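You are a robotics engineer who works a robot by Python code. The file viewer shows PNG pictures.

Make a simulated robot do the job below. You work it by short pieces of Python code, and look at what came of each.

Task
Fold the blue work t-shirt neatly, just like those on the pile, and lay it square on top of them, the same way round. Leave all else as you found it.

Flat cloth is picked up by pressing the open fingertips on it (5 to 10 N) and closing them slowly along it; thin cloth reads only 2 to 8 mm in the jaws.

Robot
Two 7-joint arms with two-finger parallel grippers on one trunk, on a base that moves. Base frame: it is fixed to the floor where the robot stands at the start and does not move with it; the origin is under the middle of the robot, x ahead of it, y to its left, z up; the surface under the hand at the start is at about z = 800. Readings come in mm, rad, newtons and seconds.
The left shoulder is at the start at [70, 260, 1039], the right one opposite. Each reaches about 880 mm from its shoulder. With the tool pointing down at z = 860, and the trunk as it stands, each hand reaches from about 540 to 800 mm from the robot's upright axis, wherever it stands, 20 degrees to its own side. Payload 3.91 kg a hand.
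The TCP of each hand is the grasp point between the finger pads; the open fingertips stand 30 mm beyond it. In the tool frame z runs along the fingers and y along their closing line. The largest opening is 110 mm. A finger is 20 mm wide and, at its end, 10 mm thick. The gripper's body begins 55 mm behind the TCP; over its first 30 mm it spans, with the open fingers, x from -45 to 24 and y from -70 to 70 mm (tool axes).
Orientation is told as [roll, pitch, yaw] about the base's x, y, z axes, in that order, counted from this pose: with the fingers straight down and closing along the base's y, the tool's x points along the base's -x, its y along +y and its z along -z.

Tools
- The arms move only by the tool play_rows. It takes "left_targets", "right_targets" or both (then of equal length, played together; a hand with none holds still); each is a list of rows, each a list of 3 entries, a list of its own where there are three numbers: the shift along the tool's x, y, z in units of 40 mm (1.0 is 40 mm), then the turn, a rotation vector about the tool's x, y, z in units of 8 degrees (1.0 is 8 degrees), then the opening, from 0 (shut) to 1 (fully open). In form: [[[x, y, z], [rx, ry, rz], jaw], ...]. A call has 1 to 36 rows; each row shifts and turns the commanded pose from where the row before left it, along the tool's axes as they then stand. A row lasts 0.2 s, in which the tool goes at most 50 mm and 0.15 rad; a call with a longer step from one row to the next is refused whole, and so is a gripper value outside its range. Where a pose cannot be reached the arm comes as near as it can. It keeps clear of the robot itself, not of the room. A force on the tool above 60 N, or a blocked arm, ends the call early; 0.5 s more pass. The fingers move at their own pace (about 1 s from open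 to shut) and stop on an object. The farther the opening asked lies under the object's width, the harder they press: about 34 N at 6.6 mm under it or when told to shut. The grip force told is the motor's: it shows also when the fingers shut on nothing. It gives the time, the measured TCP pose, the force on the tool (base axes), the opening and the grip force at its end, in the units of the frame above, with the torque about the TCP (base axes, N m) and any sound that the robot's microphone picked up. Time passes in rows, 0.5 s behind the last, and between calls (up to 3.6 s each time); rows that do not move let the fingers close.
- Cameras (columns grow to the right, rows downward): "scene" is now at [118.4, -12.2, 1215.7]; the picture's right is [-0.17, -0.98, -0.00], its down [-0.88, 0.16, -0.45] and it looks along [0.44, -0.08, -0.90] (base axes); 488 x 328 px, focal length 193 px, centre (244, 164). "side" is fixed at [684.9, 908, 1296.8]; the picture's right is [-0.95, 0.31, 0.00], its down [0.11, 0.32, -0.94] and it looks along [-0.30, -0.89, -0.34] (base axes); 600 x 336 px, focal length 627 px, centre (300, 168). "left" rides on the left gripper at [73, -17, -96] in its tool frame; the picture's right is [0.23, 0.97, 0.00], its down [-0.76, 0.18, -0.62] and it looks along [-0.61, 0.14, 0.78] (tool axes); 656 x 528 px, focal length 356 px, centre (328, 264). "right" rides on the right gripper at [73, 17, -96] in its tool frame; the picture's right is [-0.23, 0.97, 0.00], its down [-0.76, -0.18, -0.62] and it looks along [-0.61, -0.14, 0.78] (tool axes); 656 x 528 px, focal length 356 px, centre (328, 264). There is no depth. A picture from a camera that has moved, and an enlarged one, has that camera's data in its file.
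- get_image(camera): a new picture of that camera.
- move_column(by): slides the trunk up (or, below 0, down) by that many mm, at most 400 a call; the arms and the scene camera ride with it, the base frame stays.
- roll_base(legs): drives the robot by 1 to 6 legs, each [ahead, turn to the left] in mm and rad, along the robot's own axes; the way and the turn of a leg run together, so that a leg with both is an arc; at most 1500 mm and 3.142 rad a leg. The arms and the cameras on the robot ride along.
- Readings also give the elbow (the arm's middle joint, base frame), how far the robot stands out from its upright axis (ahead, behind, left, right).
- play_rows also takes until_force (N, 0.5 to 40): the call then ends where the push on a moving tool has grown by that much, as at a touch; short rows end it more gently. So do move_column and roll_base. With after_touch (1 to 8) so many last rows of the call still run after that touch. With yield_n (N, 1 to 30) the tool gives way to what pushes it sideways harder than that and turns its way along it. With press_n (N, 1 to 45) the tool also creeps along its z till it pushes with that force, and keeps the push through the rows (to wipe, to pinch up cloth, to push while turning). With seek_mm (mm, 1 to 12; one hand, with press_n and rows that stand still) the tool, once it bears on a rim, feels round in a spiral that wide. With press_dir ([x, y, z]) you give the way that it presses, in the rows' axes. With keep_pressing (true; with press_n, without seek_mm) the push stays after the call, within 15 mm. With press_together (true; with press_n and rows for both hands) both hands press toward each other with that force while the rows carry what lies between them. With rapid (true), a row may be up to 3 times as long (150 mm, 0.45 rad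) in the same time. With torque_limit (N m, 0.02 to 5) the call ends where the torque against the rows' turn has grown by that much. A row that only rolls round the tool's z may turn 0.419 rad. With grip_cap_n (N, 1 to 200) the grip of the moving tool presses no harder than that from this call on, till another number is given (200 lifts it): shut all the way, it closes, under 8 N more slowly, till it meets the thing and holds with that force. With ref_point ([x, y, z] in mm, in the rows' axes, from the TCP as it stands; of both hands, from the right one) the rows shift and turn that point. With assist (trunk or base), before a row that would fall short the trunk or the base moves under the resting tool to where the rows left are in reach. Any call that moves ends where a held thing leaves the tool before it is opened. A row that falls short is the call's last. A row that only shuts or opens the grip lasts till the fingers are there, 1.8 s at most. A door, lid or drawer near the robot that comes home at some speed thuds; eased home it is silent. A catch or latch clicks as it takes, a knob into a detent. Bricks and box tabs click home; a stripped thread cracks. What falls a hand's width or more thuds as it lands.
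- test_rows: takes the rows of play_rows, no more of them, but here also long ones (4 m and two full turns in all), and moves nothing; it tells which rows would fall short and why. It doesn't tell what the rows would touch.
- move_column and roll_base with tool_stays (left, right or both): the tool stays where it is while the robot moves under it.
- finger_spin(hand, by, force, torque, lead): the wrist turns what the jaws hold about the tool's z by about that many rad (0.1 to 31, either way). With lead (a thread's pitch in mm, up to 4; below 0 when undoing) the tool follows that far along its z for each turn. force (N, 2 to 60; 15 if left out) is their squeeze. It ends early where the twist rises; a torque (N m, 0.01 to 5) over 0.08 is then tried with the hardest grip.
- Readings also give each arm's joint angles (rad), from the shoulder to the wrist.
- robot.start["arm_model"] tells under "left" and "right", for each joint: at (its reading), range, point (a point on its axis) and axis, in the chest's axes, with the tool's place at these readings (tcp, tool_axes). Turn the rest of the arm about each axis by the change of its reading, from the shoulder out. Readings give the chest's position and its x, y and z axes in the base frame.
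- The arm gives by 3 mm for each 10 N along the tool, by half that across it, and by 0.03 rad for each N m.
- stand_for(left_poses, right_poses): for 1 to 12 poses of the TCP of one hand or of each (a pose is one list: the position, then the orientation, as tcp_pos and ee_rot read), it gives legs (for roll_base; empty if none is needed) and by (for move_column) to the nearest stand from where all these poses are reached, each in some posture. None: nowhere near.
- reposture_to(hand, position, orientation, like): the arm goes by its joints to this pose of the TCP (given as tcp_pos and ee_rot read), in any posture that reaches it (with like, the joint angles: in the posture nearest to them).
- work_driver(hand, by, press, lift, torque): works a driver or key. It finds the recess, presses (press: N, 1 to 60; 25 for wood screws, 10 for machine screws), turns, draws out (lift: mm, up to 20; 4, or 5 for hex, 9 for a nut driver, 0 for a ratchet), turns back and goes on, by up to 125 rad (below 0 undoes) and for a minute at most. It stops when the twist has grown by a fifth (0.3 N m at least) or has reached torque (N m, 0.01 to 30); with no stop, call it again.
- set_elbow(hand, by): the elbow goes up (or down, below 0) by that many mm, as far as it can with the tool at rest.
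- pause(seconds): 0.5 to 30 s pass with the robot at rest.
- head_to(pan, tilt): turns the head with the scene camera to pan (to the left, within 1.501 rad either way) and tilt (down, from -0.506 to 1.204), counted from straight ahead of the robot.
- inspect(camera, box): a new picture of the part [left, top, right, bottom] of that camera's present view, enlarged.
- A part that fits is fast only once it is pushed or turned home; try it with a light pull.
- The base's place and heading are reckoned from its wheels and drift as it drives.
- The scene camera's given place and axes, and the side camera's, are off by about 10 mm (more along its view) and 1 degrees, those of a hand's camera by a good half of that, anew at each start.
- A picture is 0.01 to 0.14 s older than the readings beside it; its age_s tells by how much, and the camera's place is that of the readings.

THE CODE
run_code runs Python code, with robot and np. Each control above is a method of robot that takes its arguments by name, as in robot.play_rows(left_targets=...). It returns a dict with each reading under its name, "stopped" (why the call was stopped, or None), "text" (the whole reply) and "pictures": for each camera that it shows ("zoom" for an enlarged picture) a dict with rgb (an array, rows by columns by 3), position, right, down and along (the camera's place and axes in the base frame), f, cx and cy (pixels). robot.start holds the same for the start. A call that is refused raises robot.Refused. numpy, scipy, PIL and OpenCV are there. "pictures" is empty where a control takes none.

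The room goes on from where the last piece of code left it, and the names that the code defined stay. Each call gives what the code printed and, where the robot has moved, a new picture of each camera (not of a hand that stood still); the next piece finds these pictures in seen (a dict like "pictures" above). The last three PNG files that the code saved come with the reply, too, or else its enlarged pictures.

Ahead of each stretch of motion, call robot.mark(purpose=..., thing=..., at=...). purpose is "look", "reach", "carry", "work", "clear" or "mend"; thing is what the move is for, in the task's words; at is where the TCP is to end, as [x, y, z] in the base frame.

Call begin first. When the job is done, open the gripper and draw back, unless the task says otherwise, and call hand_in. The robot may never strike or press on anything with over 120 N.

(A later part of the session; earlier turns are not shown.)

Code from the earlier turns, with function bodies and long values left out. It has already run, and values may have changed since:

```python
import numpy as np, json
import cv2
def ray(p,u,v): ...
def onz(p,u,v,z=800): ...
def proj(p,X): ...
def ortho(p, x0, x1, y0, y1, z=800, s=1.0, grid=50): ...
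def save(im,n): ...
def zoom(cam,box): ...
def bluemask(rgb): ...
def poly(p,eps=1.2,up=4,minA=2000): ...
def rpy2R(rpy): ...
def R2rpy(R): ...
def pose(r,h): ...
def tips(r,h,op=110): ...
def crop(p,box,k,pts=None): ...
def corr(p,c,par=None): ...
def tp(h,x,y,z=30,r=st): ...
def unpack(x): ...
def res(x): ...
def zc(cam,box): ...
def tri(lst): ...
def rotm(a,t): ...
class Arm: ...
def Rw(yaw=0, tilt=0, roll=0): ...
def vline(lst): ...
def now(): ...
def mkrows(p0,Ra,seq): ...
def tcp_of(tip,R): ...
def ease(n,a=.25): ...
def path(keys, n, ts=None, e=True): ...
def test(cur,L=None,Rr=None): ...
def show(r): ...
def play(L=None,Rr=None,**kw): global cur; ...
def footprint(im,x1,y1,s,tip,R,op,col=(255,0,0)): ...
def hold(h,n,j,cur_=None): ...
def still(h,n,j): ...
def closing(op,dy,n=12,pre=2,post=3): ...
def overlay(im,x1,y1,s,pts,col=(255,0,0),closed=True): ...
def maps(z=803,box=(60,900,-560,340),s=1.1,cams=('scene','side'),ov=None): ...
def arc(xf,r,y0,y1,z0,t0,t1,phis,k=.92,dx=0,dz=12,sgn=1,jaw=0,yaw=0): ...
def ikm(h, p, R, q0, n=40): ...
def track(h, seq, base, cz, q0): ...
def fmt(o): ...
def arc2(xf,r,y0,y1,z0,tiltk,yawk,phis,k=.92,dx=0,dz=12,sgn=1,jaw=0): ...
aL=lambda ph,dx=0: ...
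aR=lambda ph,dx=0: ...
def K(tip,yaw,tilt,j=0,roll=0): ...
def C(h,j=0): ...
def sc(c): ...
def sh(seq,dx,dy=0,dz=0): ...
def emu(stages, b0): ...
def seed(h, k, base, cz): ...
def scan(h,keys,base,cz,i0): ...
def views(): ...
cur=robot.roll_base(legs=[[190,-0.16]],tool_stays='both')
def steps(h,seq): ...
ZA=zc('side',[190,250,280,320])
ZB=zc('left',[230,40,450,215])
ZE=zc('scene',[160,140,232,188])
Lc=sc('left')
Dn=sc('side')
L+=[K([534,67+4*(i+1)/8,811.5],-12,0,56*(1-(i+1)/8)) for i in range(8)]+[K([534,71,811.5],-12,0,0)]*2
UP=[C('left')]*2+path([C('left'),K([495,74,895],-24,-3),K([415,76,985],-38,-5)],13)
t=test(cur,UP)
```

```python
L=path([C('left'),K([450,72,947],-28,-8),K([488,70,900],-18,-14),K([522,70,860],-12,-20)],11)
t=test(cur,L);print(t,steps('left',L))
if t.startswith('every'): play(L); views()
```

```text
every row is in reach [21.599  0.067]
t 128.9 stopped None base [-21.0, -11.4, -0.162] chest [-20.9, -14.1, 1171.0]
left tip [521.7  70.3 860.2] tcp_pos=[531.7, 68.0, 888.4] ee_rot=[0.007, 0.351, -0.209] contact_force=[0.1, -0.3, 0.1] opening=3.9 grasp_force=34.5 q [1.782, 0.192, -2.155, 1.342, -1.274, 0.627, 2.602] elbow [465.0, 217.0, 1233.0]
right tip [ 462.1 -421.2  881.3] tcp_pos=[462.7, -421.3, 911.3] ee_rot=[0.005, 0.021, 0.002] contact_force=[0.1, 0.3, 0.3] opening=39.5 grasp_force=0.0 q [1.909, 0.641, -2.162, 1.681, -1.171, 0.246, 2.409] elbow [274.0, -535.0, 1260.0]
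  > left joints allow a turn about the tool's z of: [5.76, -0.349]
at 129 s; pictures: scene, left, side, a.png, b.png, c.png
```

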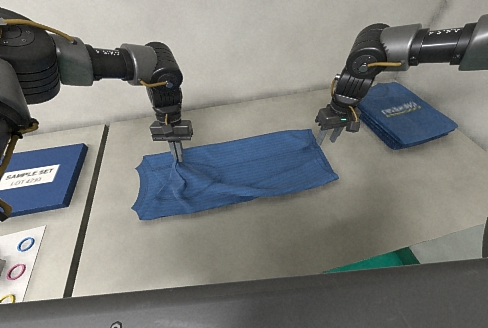

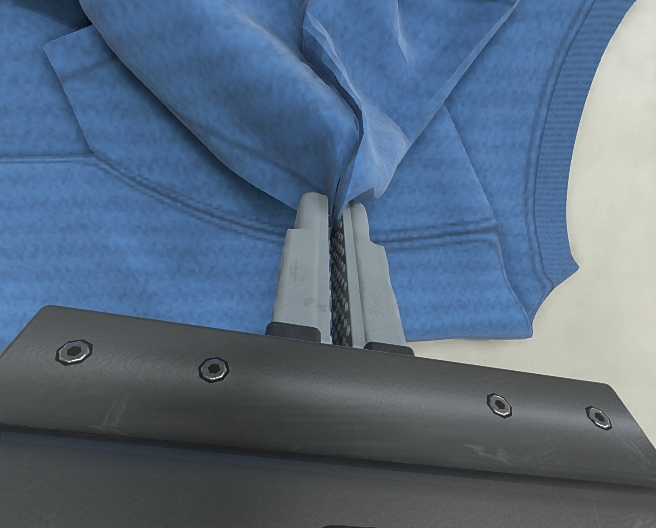

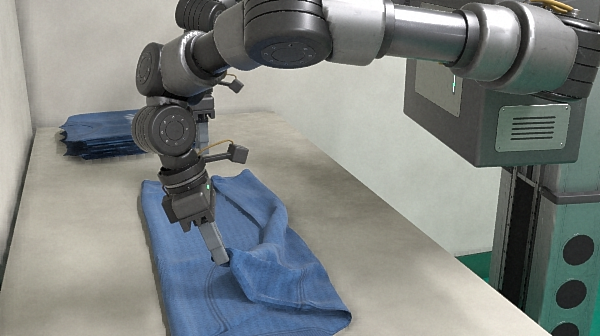

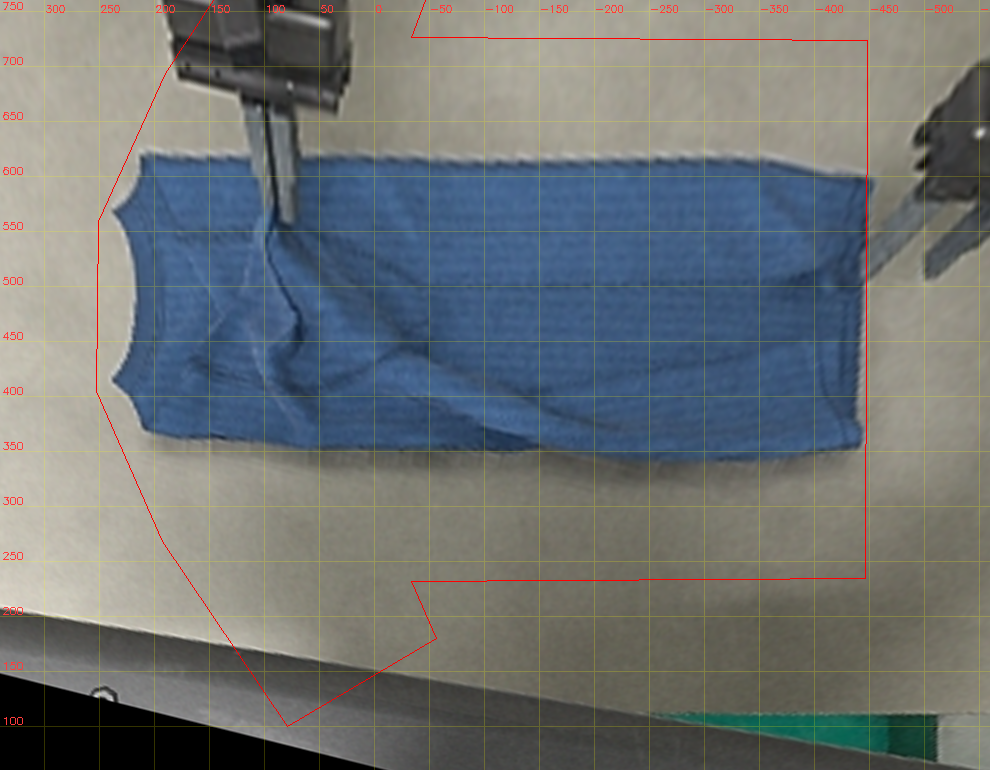

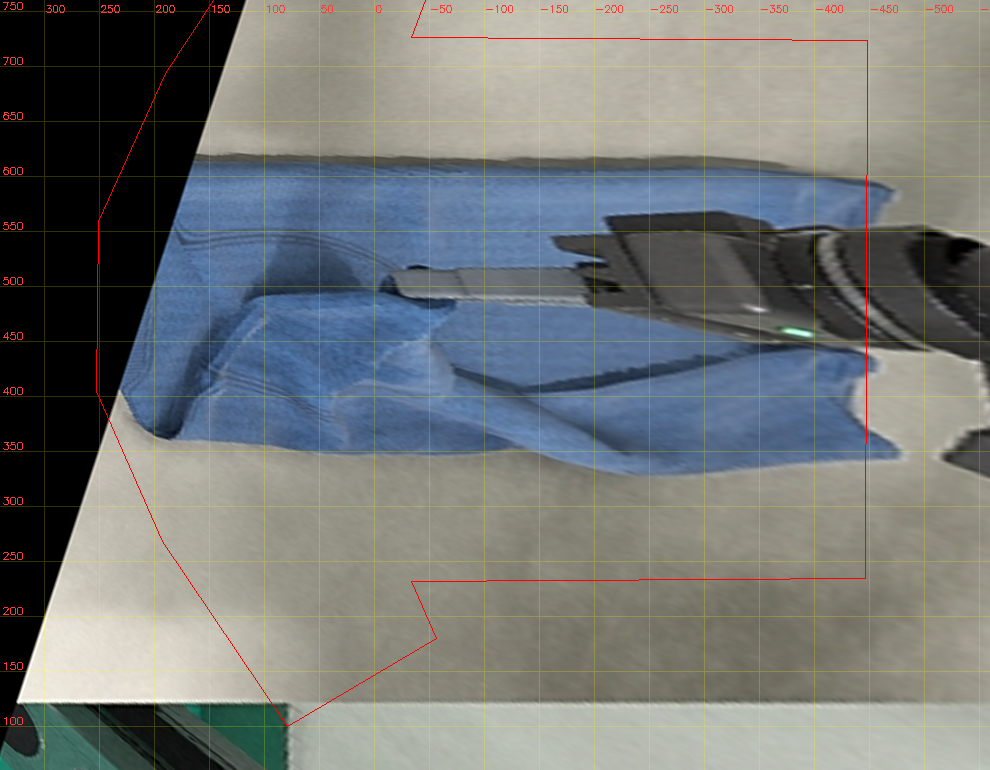

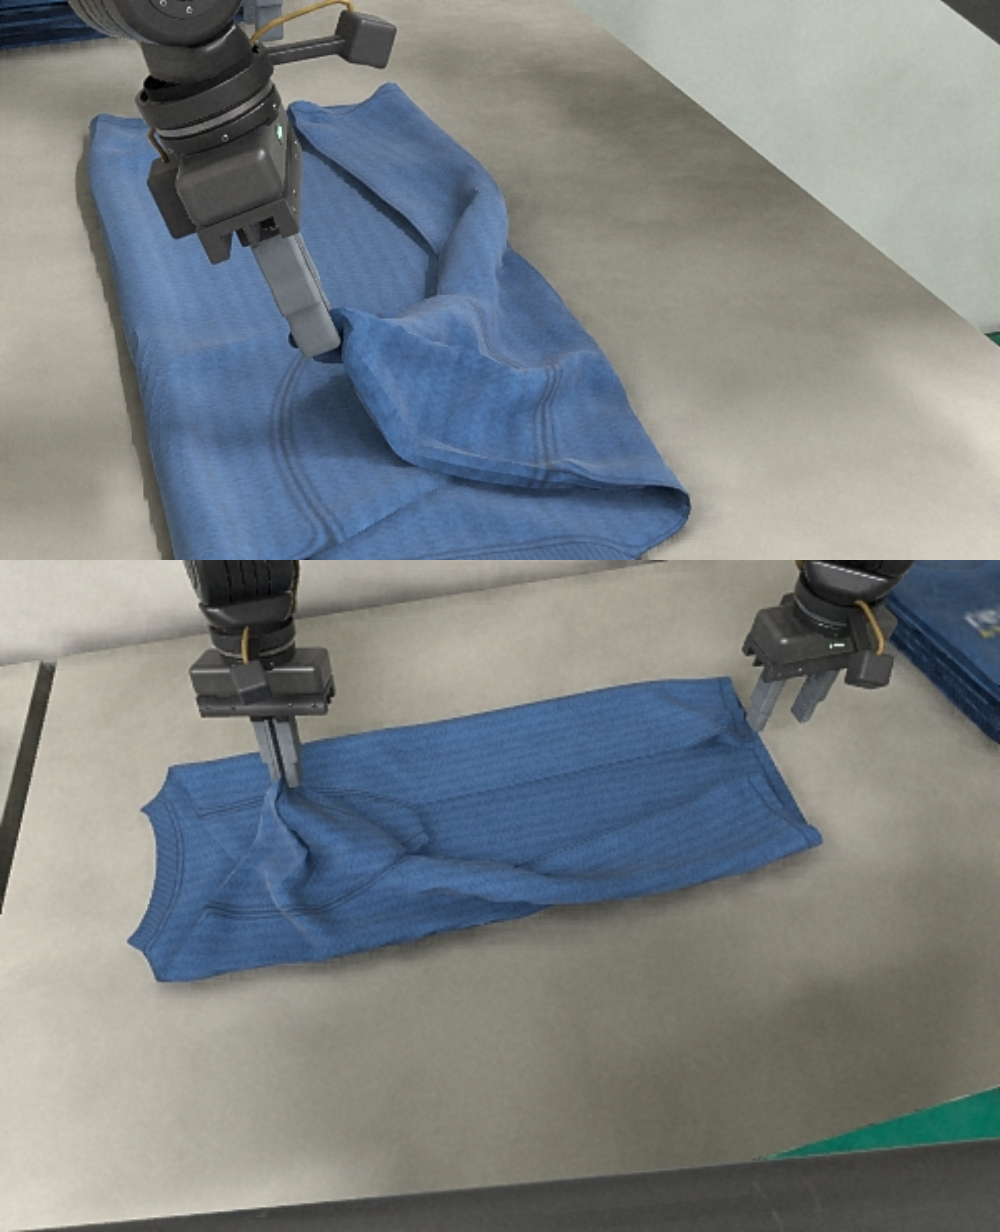

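```python
ZA=zc('side',[195,155,275,205]); ZB=zc('right',[230,30,450,205]); ZE=zc('scene',[295,140,355,190])
save(np.vstack([cv2.resize(ZA['rgb'],(1200,672)),np.hstack([ZB['rgb'],np.pad(ZE['rgb'],((0,200),(0,56),(0,0)))])]),'a.png')
save(ortho(sc('right'),380,560,-480,-260,z=815,s=4,grid=20),'b.png')
```

```text
at 129 s; pictures: a.png, b.png
```

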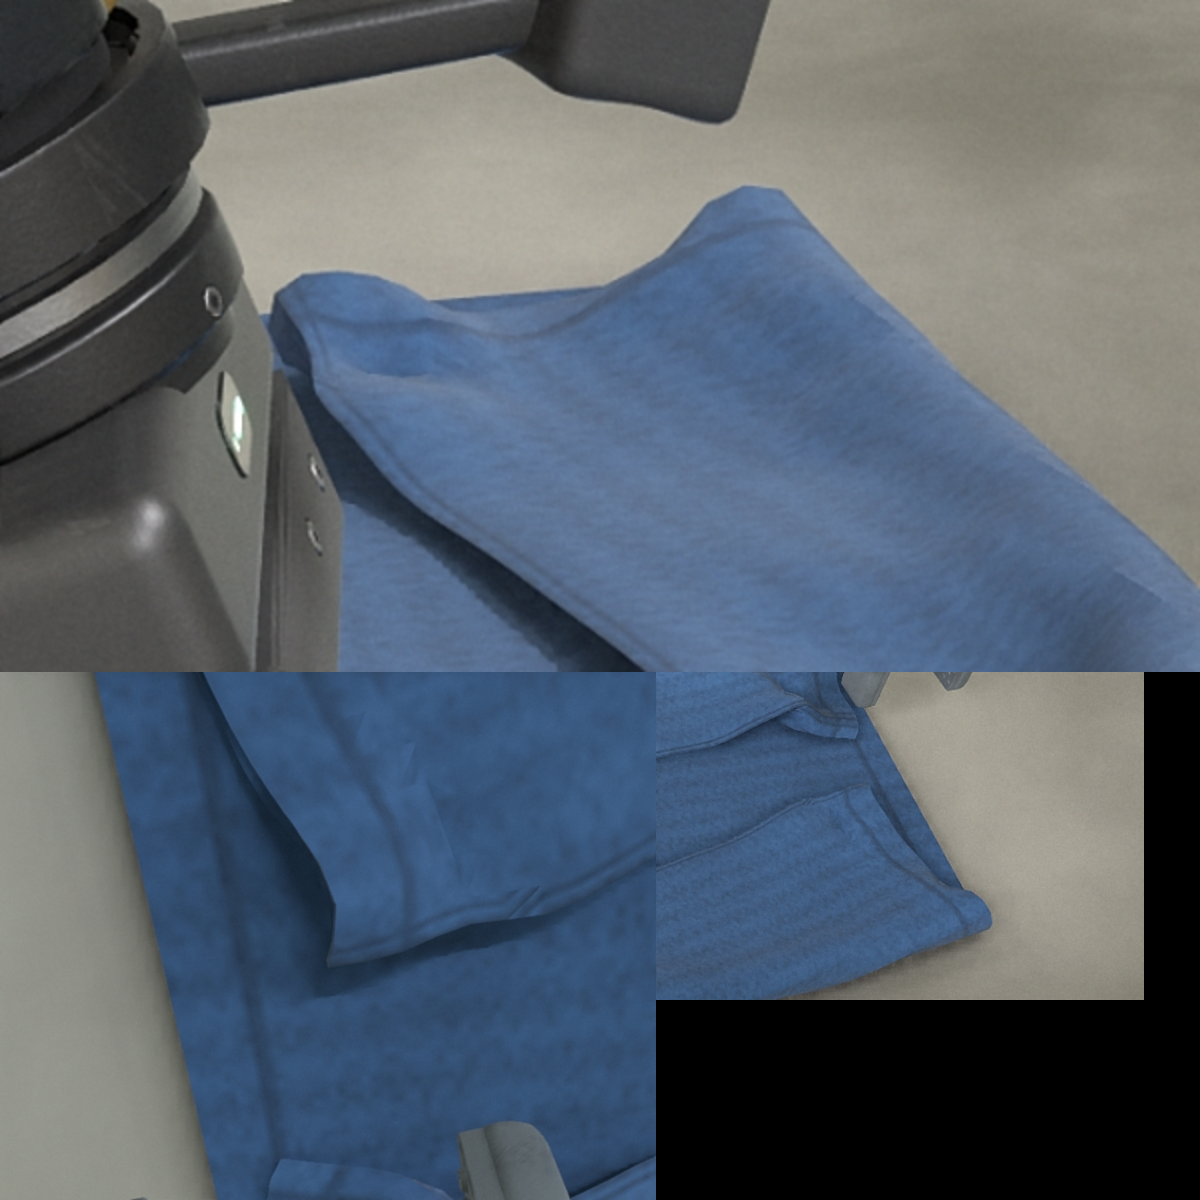

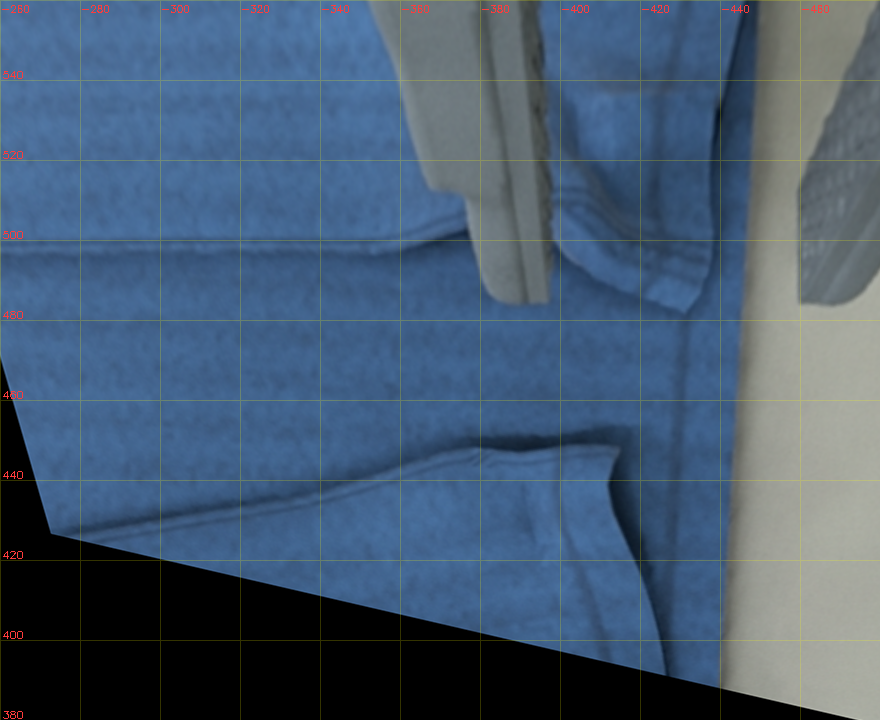

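```python
print('corner',tri([(ZB,328,966-672),(ZE,872-656,787-672)]),tri([(ZA,275/2,312/2),(ZB,328,966-672),(ZE,872-656,787-672)]))
print('hem bend',tri([(ZA,310/2,273/2),(ZB,333,900-672)]))
print('edge',tri([(ZA,316/2,385/2),(ZB,510,918-672)]))
def KL(plow,w,yaw,tilt,roll):
    # pose from the place of the -y finger's inner tip edge
    R=Rw(yaw,tilt,roll); return (tcp_of(np.array(plow)+R[:,1]*w/2,R),R,w)
Rr=path([C('right',40),KL([440,-436,838],36,0,0,32),KL([437,-428,812],36,0,0,45),KL([436,-398,810.5],36,0,0,45)],12,ts=[0,.45,.75,1])
print(steps('right',Rr),test(cur,None,Rr))
```

```text
corner (array([ 445.7, -415.4,  819.2]), [array([-4.9, -6.5]), array([-1.8, -1.7])]) (array([ 446. , -415.7,  817.5]), [array([-2.1, -2. ]), array([-6.1, -7.5]), array([-2.7, -0.3])])
hem bend (array([ 437.8, -412.3,  823.6]), [array([5.9, 1.2]), array([-0.7, 13.6])])
edge (array([ 446.1, -383.2,  815.5]), [array([-3.4, -0.7]), array([ 0.9, -7.3])])
[11.613  0.124] every row is in reach
at 129 s; pictures: scene, side
```

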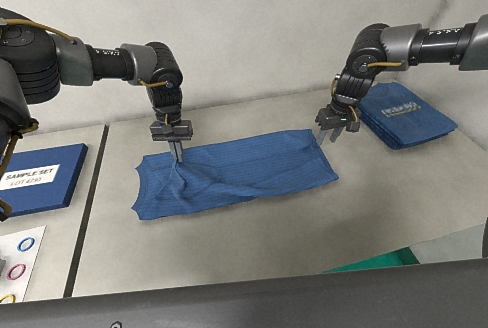

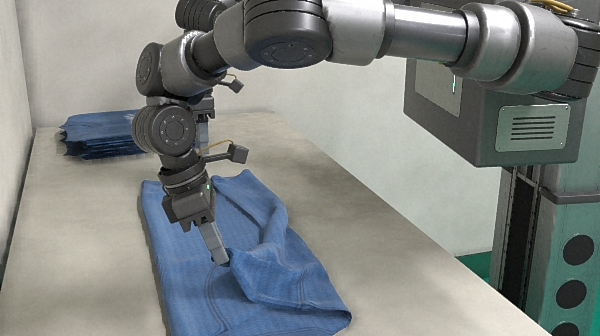

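```python
robot.mark(purpose='mend',thing='near flap of the blue t-shirt, by its hem corner',at=KL([438,-398,811.5],0,0,0,45)[0].tolist())
Rr=path([C('right',40),KL([441,-436,838],36,0,0,32),KL([438,-428,812.5],36,0,0,45),KL([438,-398,811.5],36,0,0,45)],12,ts=[0,.45,.75,1])
Rr+=[KL([438,-398,811.5],36*(1-(i+1)/5),0,0,45) for i in range(5)]+[KL([438,-398,811.5],0,0,0,45)]*2
t=test(cur,None,Rr);print(t)
if t.startswith('every'): play(None,Rr)
save(cv2.resize(zoom('side',[170,130,320,230])['rgb'],(1200,672)),'a.png')
```

```text
every row is in reach
t 133.4 stopped None base [-21.0, -11.4, -0.162] chest [-21.0, -13.9, 1169.4]
left tip [522.6  70.1 860.3] tcp_pos=[532.6, 67.8, 888.5] ee_rot=[0.007, 0.349, -0.209] contact_force=[0.0, -0.3, 0.2] opening=3.9 grasp_force=34.5 q [1.785, 0.19, -2.157, 1.339, -1.276, 0.63, 2.599] elbow [464.0, 216.0, 1233.0]
right tip [ 438.4 -397.8  811.9] tcp_pos=[438.4, -419.0, 833.1] ee_rot=[0.787, 0.0, 0.002] contact_force=[-0.4, 0.9, 1.7] opening=1.8 grasp_force=33.9 q [1.538, 0.915, -2.033, 1.436, -0.721, 0.761, 2.094] elbow [208.0, -602.0, 1147.0]
  > right joints allow a turn about the tool's z of: [1.047, -5.236]
at 133 s; pictures: scene, right, side, a.png
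```

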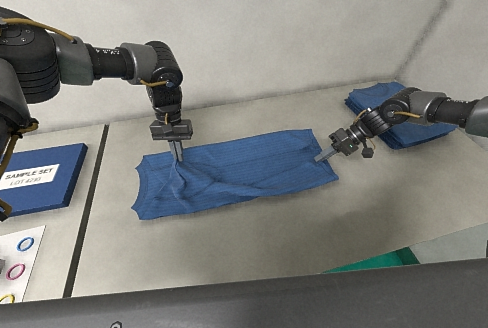

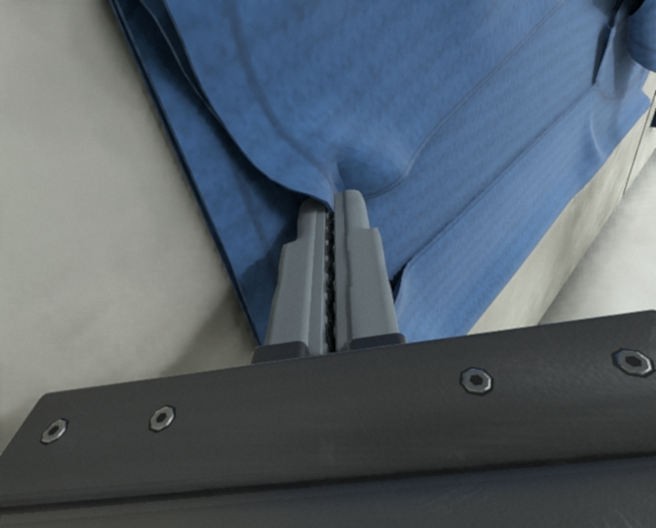

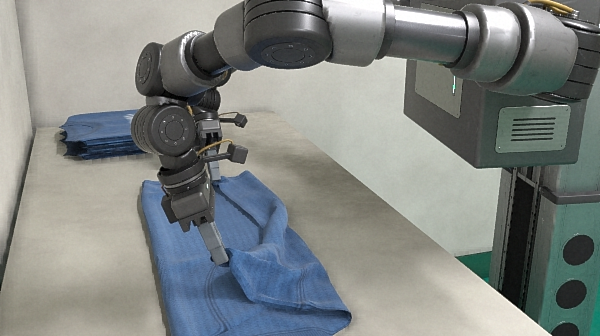

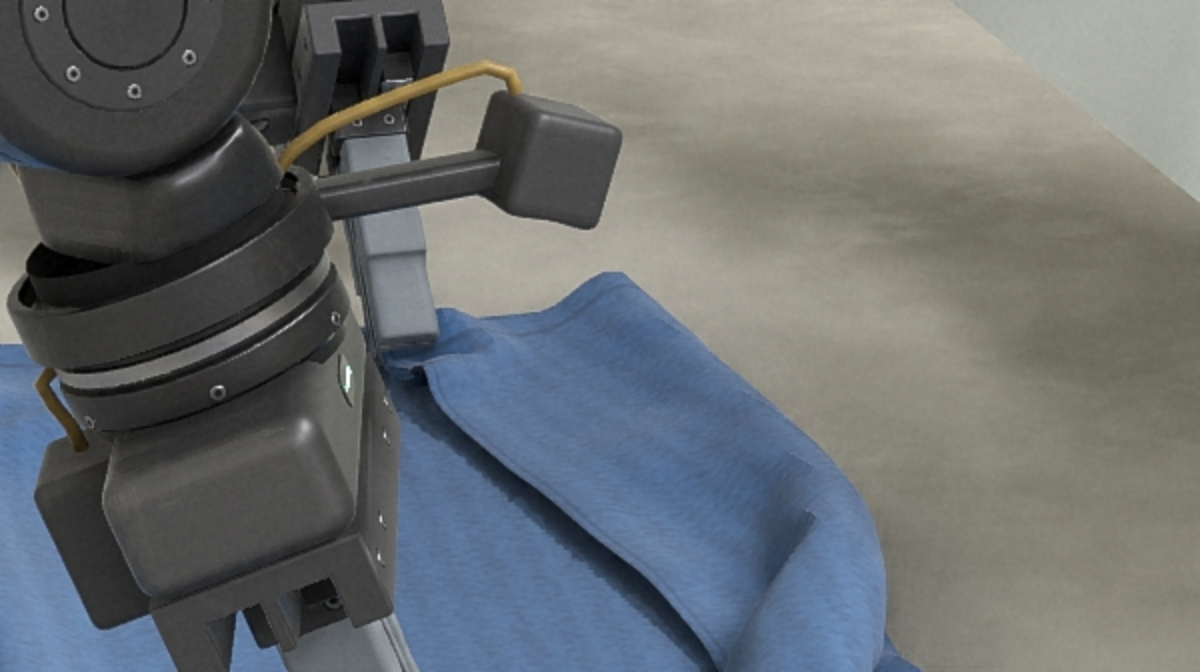

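```python
L=path([C('left'),K([508,75,886],-12,-17)],8)
Rr=path([C('right'),KL([432,-412,835],0,0,0,50),KL([425,-432,850],0,0,0,55)],8)
t=test(cur,L,Rr);print(t)
if t.startswith('every'): play(L,Rr); views()
```

```text
every row is in reach
t 135.5 stopped None base [-21.0, -11.4, -0.162] chest [-21.0, -14.2, 1169.3]
left tip [508.1  74.7 886.4] tcp_pos=[516.9, 72.9, 915.0] ee_rot=[0.0, 0.304, -0.206] contact_force=[0.2, -0.3, -0.3] opening=3.9 grasp_force=34.3 q [1.836, 0.272, -2.079, 1.506, -1.283, 0.56, 2.704] elbow [461.0, 247.0, 1252.0]
right tip [ 425.  -431.6  849.2] tcp_pos=[424.9, -456.2, 866.4] ee_rot=[0.96, -0.005, 0.0] contact_force=[-0.2, 0.7, 0.4] opening=1.8 grasp_force=34.5 q [1.552, 0.983, -2.039, 1.339, -0.745, 1.016, 1.997] elbow [186.0, -615.0, 1151.0]
  > left joints allow a turn about the tool's z of: [5.934, -0.349]
  > right joints allow a turn about the tool's z of: [1.396, -5.411]
at 137 s; pictures: scene, right, left, side, a.png, b.png, c.png
```

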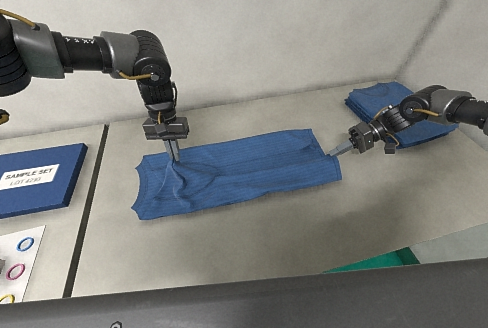

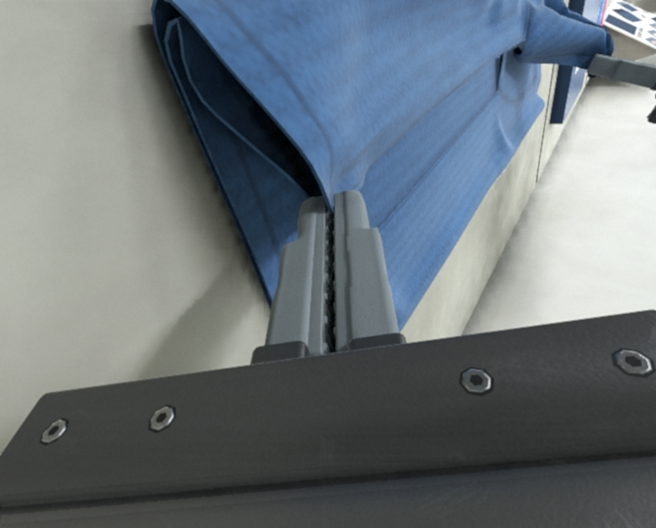

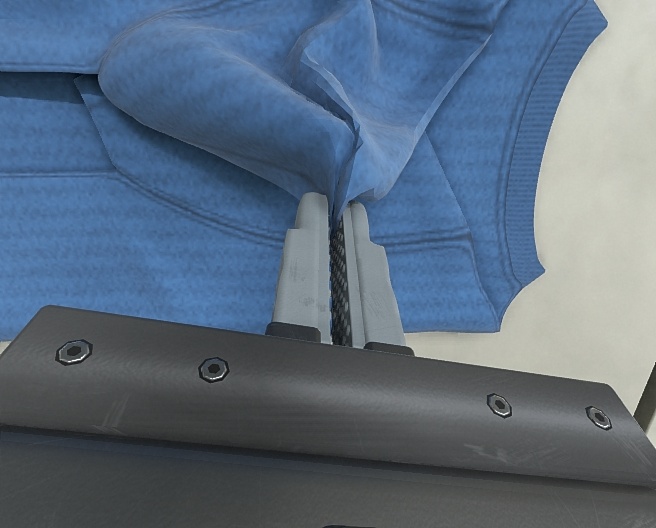

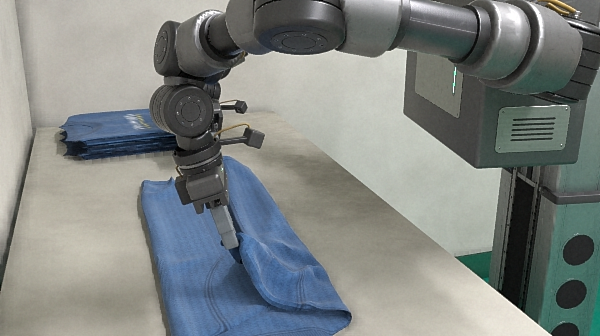

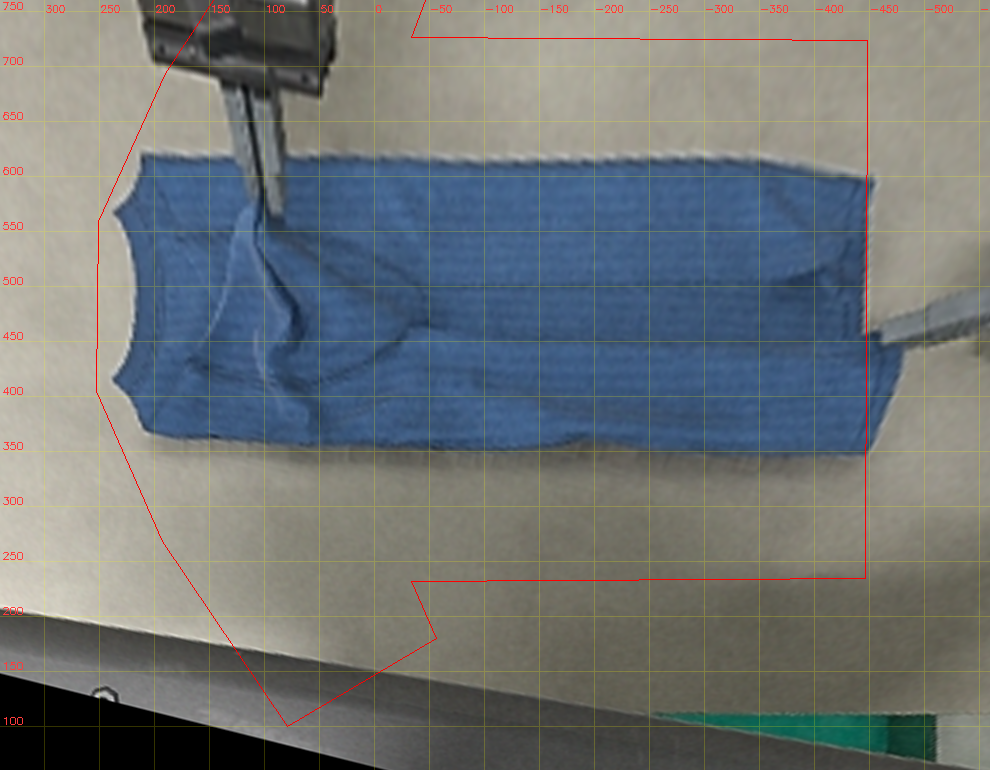

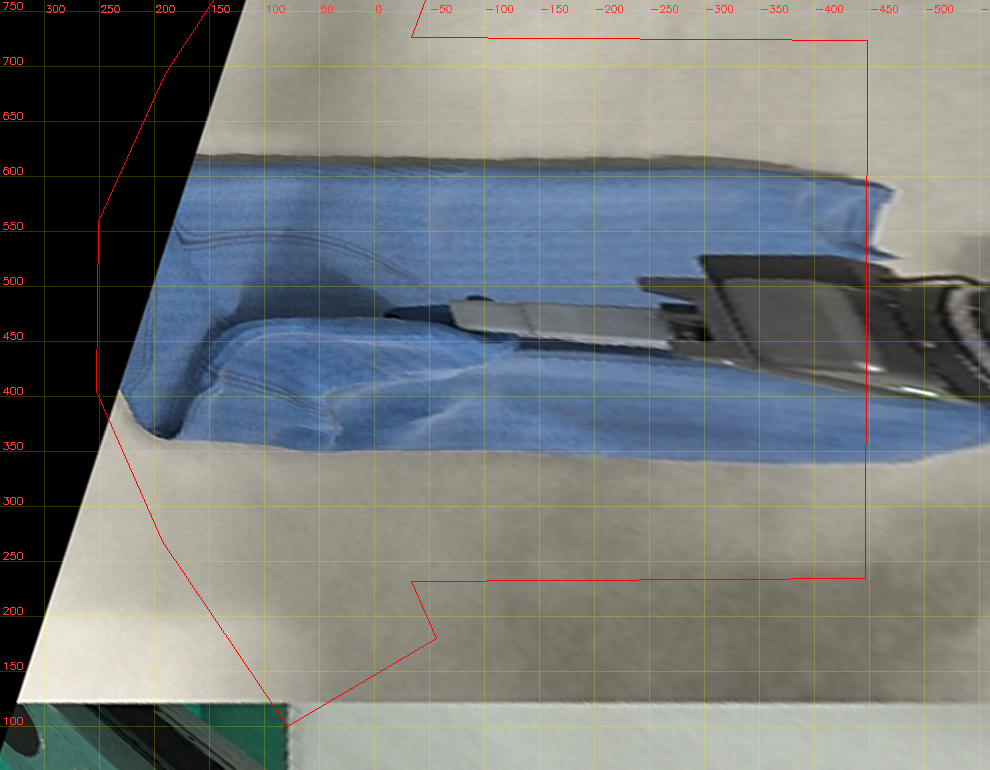

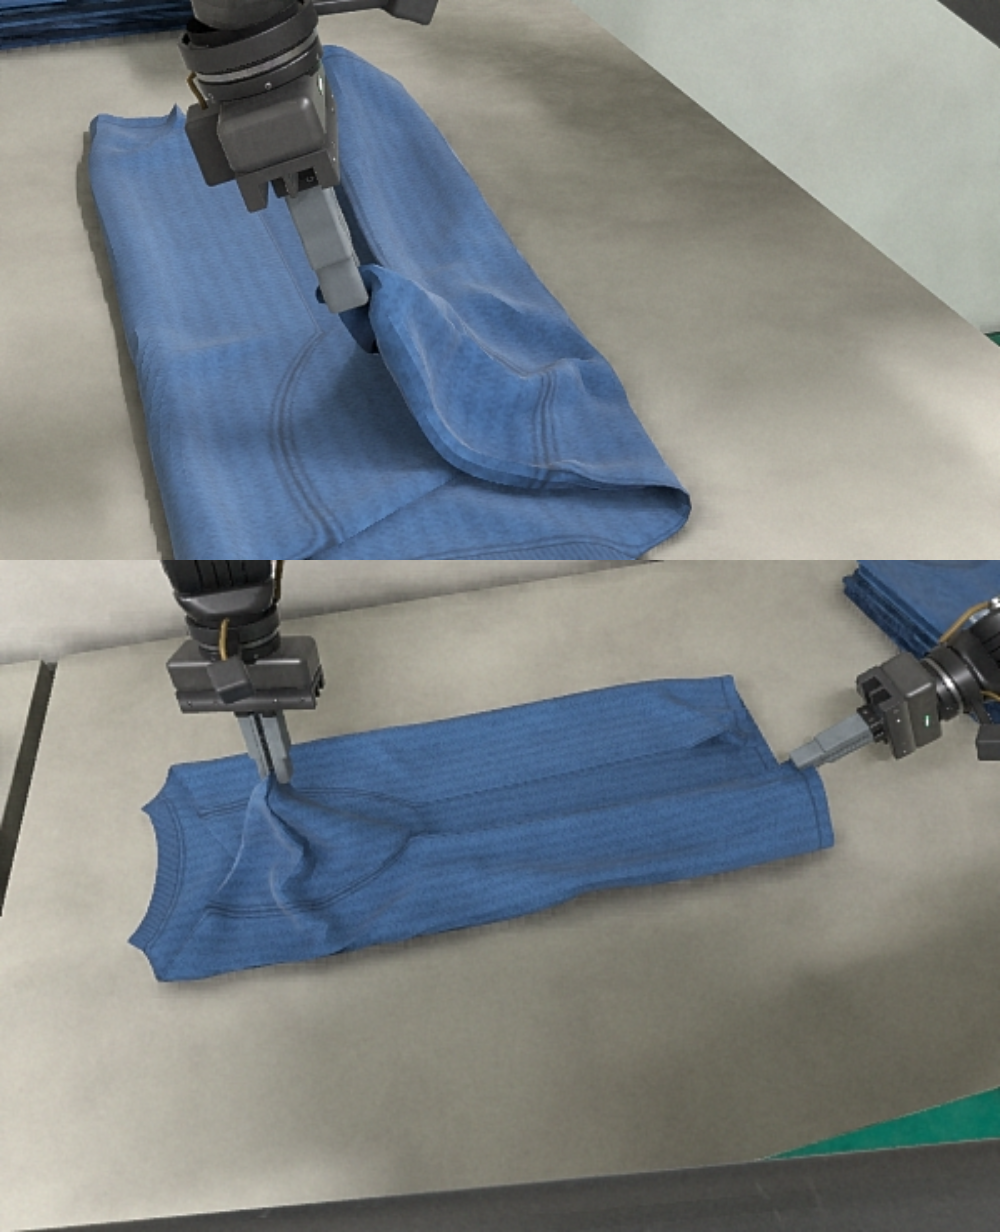

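```python
L=path([C('left'),K([535,74,853],-12,-15),K([556,73,820],-12,-10)],9)
Rr=path([C('right'),KL([435,-432,830],0,0,0,56),KL([440,-431,815],0,0,0,56)],9)
t=test(cur,L,Rr);print(t)
if t.startswith('every'): play(L,Rr); views()
```

```text
every row is in reach
t 138.8 stopped None base [-21.0, -11.4, -0.162] chest [-20.9, -14.1, 1170.3]
left tip [555.5  72.8 819.7] tcp_pos=[560.4, 72.0, 849.3] ee_rot=[-0.007, 0.166, -0.213] contact_force=[-0.4, 0.1, -0.1] opening=3.9 grasp_force=34.1 q [1.726, 0.255, -2.138, 1.384, -1.148, 0.393, 2.648] elbow [468.0, 240.0, 1212.0]
right tip [ 440.5 -430.9  815. ] tcp_pos=[440.5, -455.7, 831.9] ee_rot=[0.972, 0.002, 0.0] contact_force=[-0.2, 0.4, 0.6] opening=1.8 grasp_force=34.1 q [1.461, 0.897, -2.042, 1.192, -0.7, 1.073, 1.963] elbow [211.0, -598.0, 1128.0]
  > left joints allow a turn about the tool's z of: [5.76, -0.349]
  > right joints allow a turn about the tool's z of: [1.571, -5.411]
at 139 s; pictures: scene, right, left, side, a.png, b.png, c.png
```

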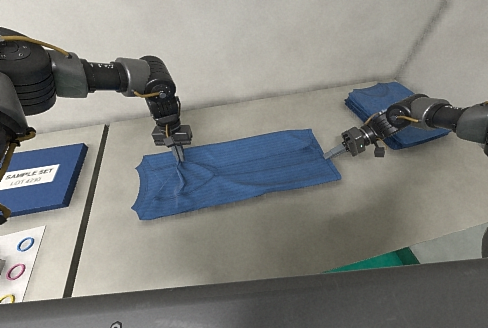

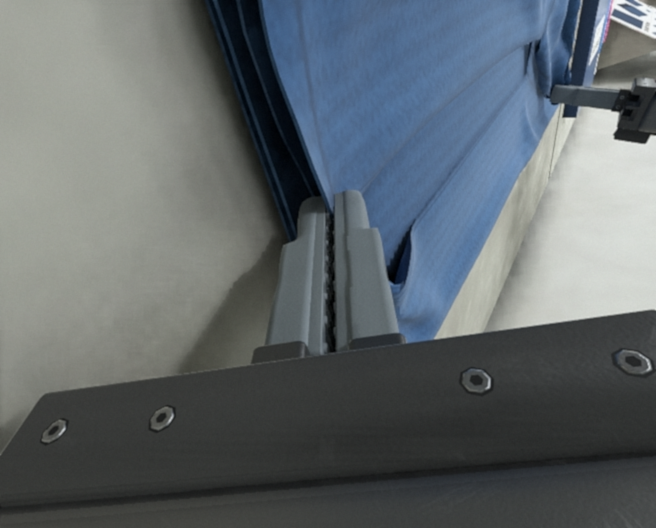

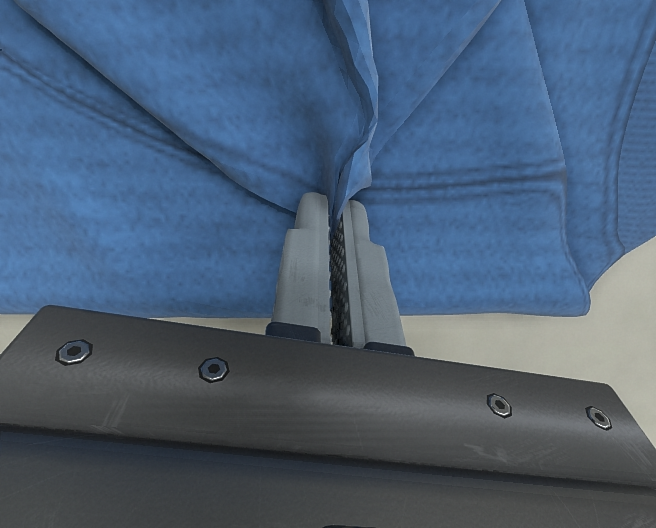

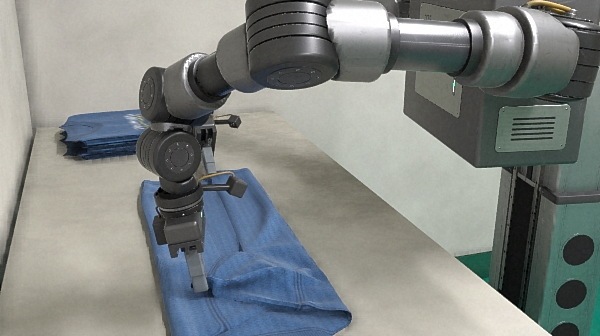

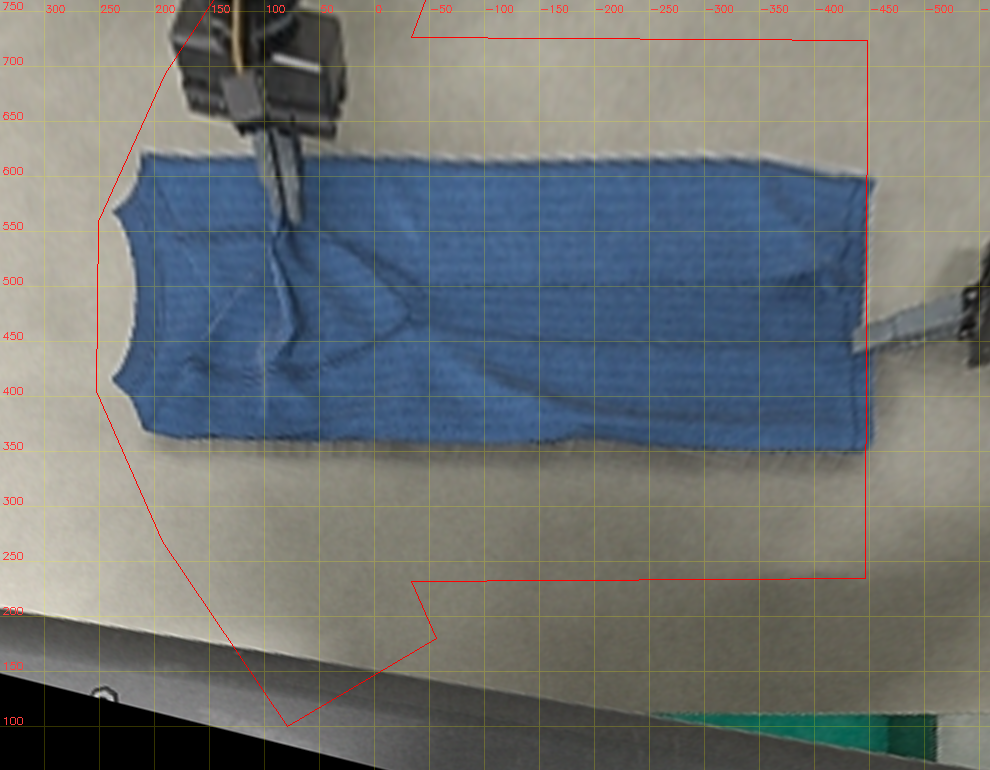

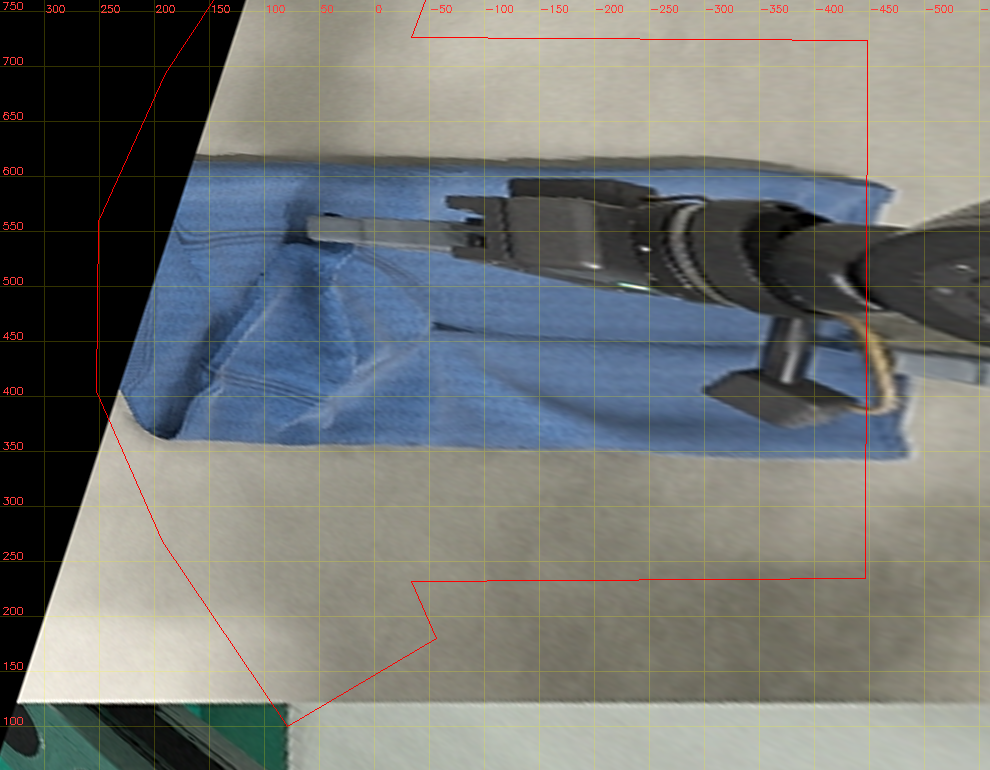

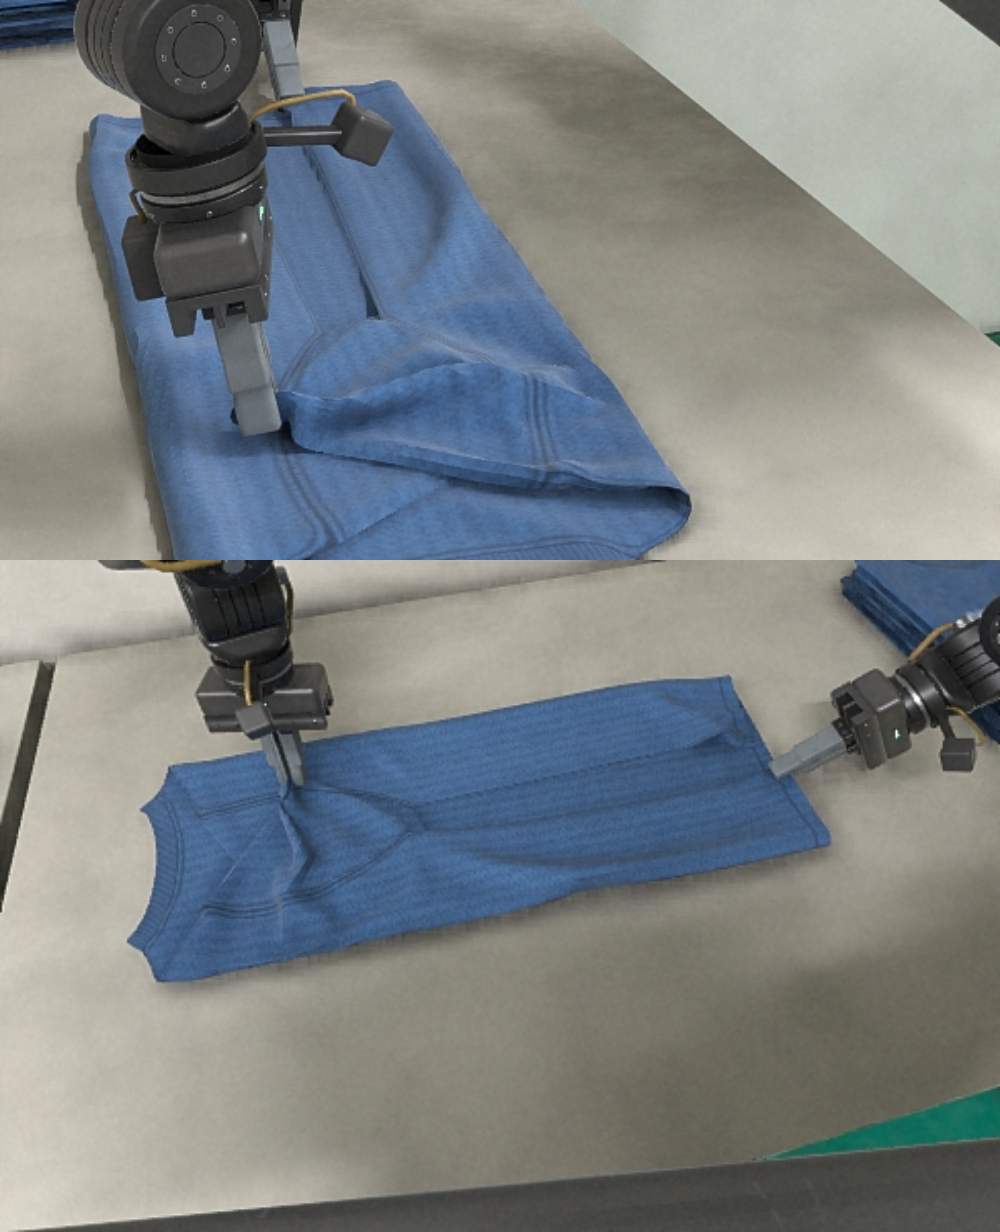

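```python
robot.mark(purpose='clear',thing='near side of the blue t-shirt',at=K([575,40,900],-30,0)[0].tolist())
L=[K([556,73,819],-12,-10,20),K([557,73,819],-12,-10,40),K([558,73,822],-12,-9,50)]+path([K([558,73,822],-12,-9,50),K([568,68,860],-18,-3,50),K([575,40,900],-30,0,50)],7)
Rr=[KL([440,-431,815],0,0,0,56),KL([440,-432,815],0,0,0,56),KL([440,-434,815],0,0,0,56),KL([440,-434,815],14,0,0,56),KL([440,-442,815],22,0,0,56),KL([440,-458,817],26,0,0,54)]+path([KL([440,-458,817],26,0,0,54),KL([432,-480,860],36,0,0,38)],4)
print(steps('left',L),steps('right',Rr)); t=test(cur,L,Rr);print(t)
if t.startswith('every'): play(L,Rr); views()
```

```text
[18.107  0.074] [15.495  0.085]
every row is in reach
t 141.7 stopped None base [-21.0, -11.4, -0.162] chest [-21.0, -14.0, 1170.7]
left tip [575.6  39.8 900.4] tcp_pos=[575.6, 39.7, 930.4] ee_rot=[0.003, 0.002, -0.52] contact_force=[0.2, -0.3, 0.1] opening=49.7 grasp_force=0.1 q [1.899, 0.23, -2.117, 1.497, -1.129, 0.353, 2.471] elbow [455.0, 233.0, 1276.0]
right tip [ 431.7 -465.8  871. ] tcp_pos=[431.7, -484.3, 894.6] ee_rot=[0.665, 0.003, -0.003] contact_force=[0.1, 0.3, 0.1] opening=36.7 grasp_force=0.1 q [1.787, 0.956, -2.187, 1.421, -0.885, 0.812, 2.012] elbow [191.0, -611.0, 1204.0]
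  > left joints allow a turn about the tool's z of: [5.585, -0.524]
  > right joints allow a turn about the tool's z of: [1.222, -5.061]
at 142 s; pictures: scene, right, left, side, a.png, b.png, c.png
```

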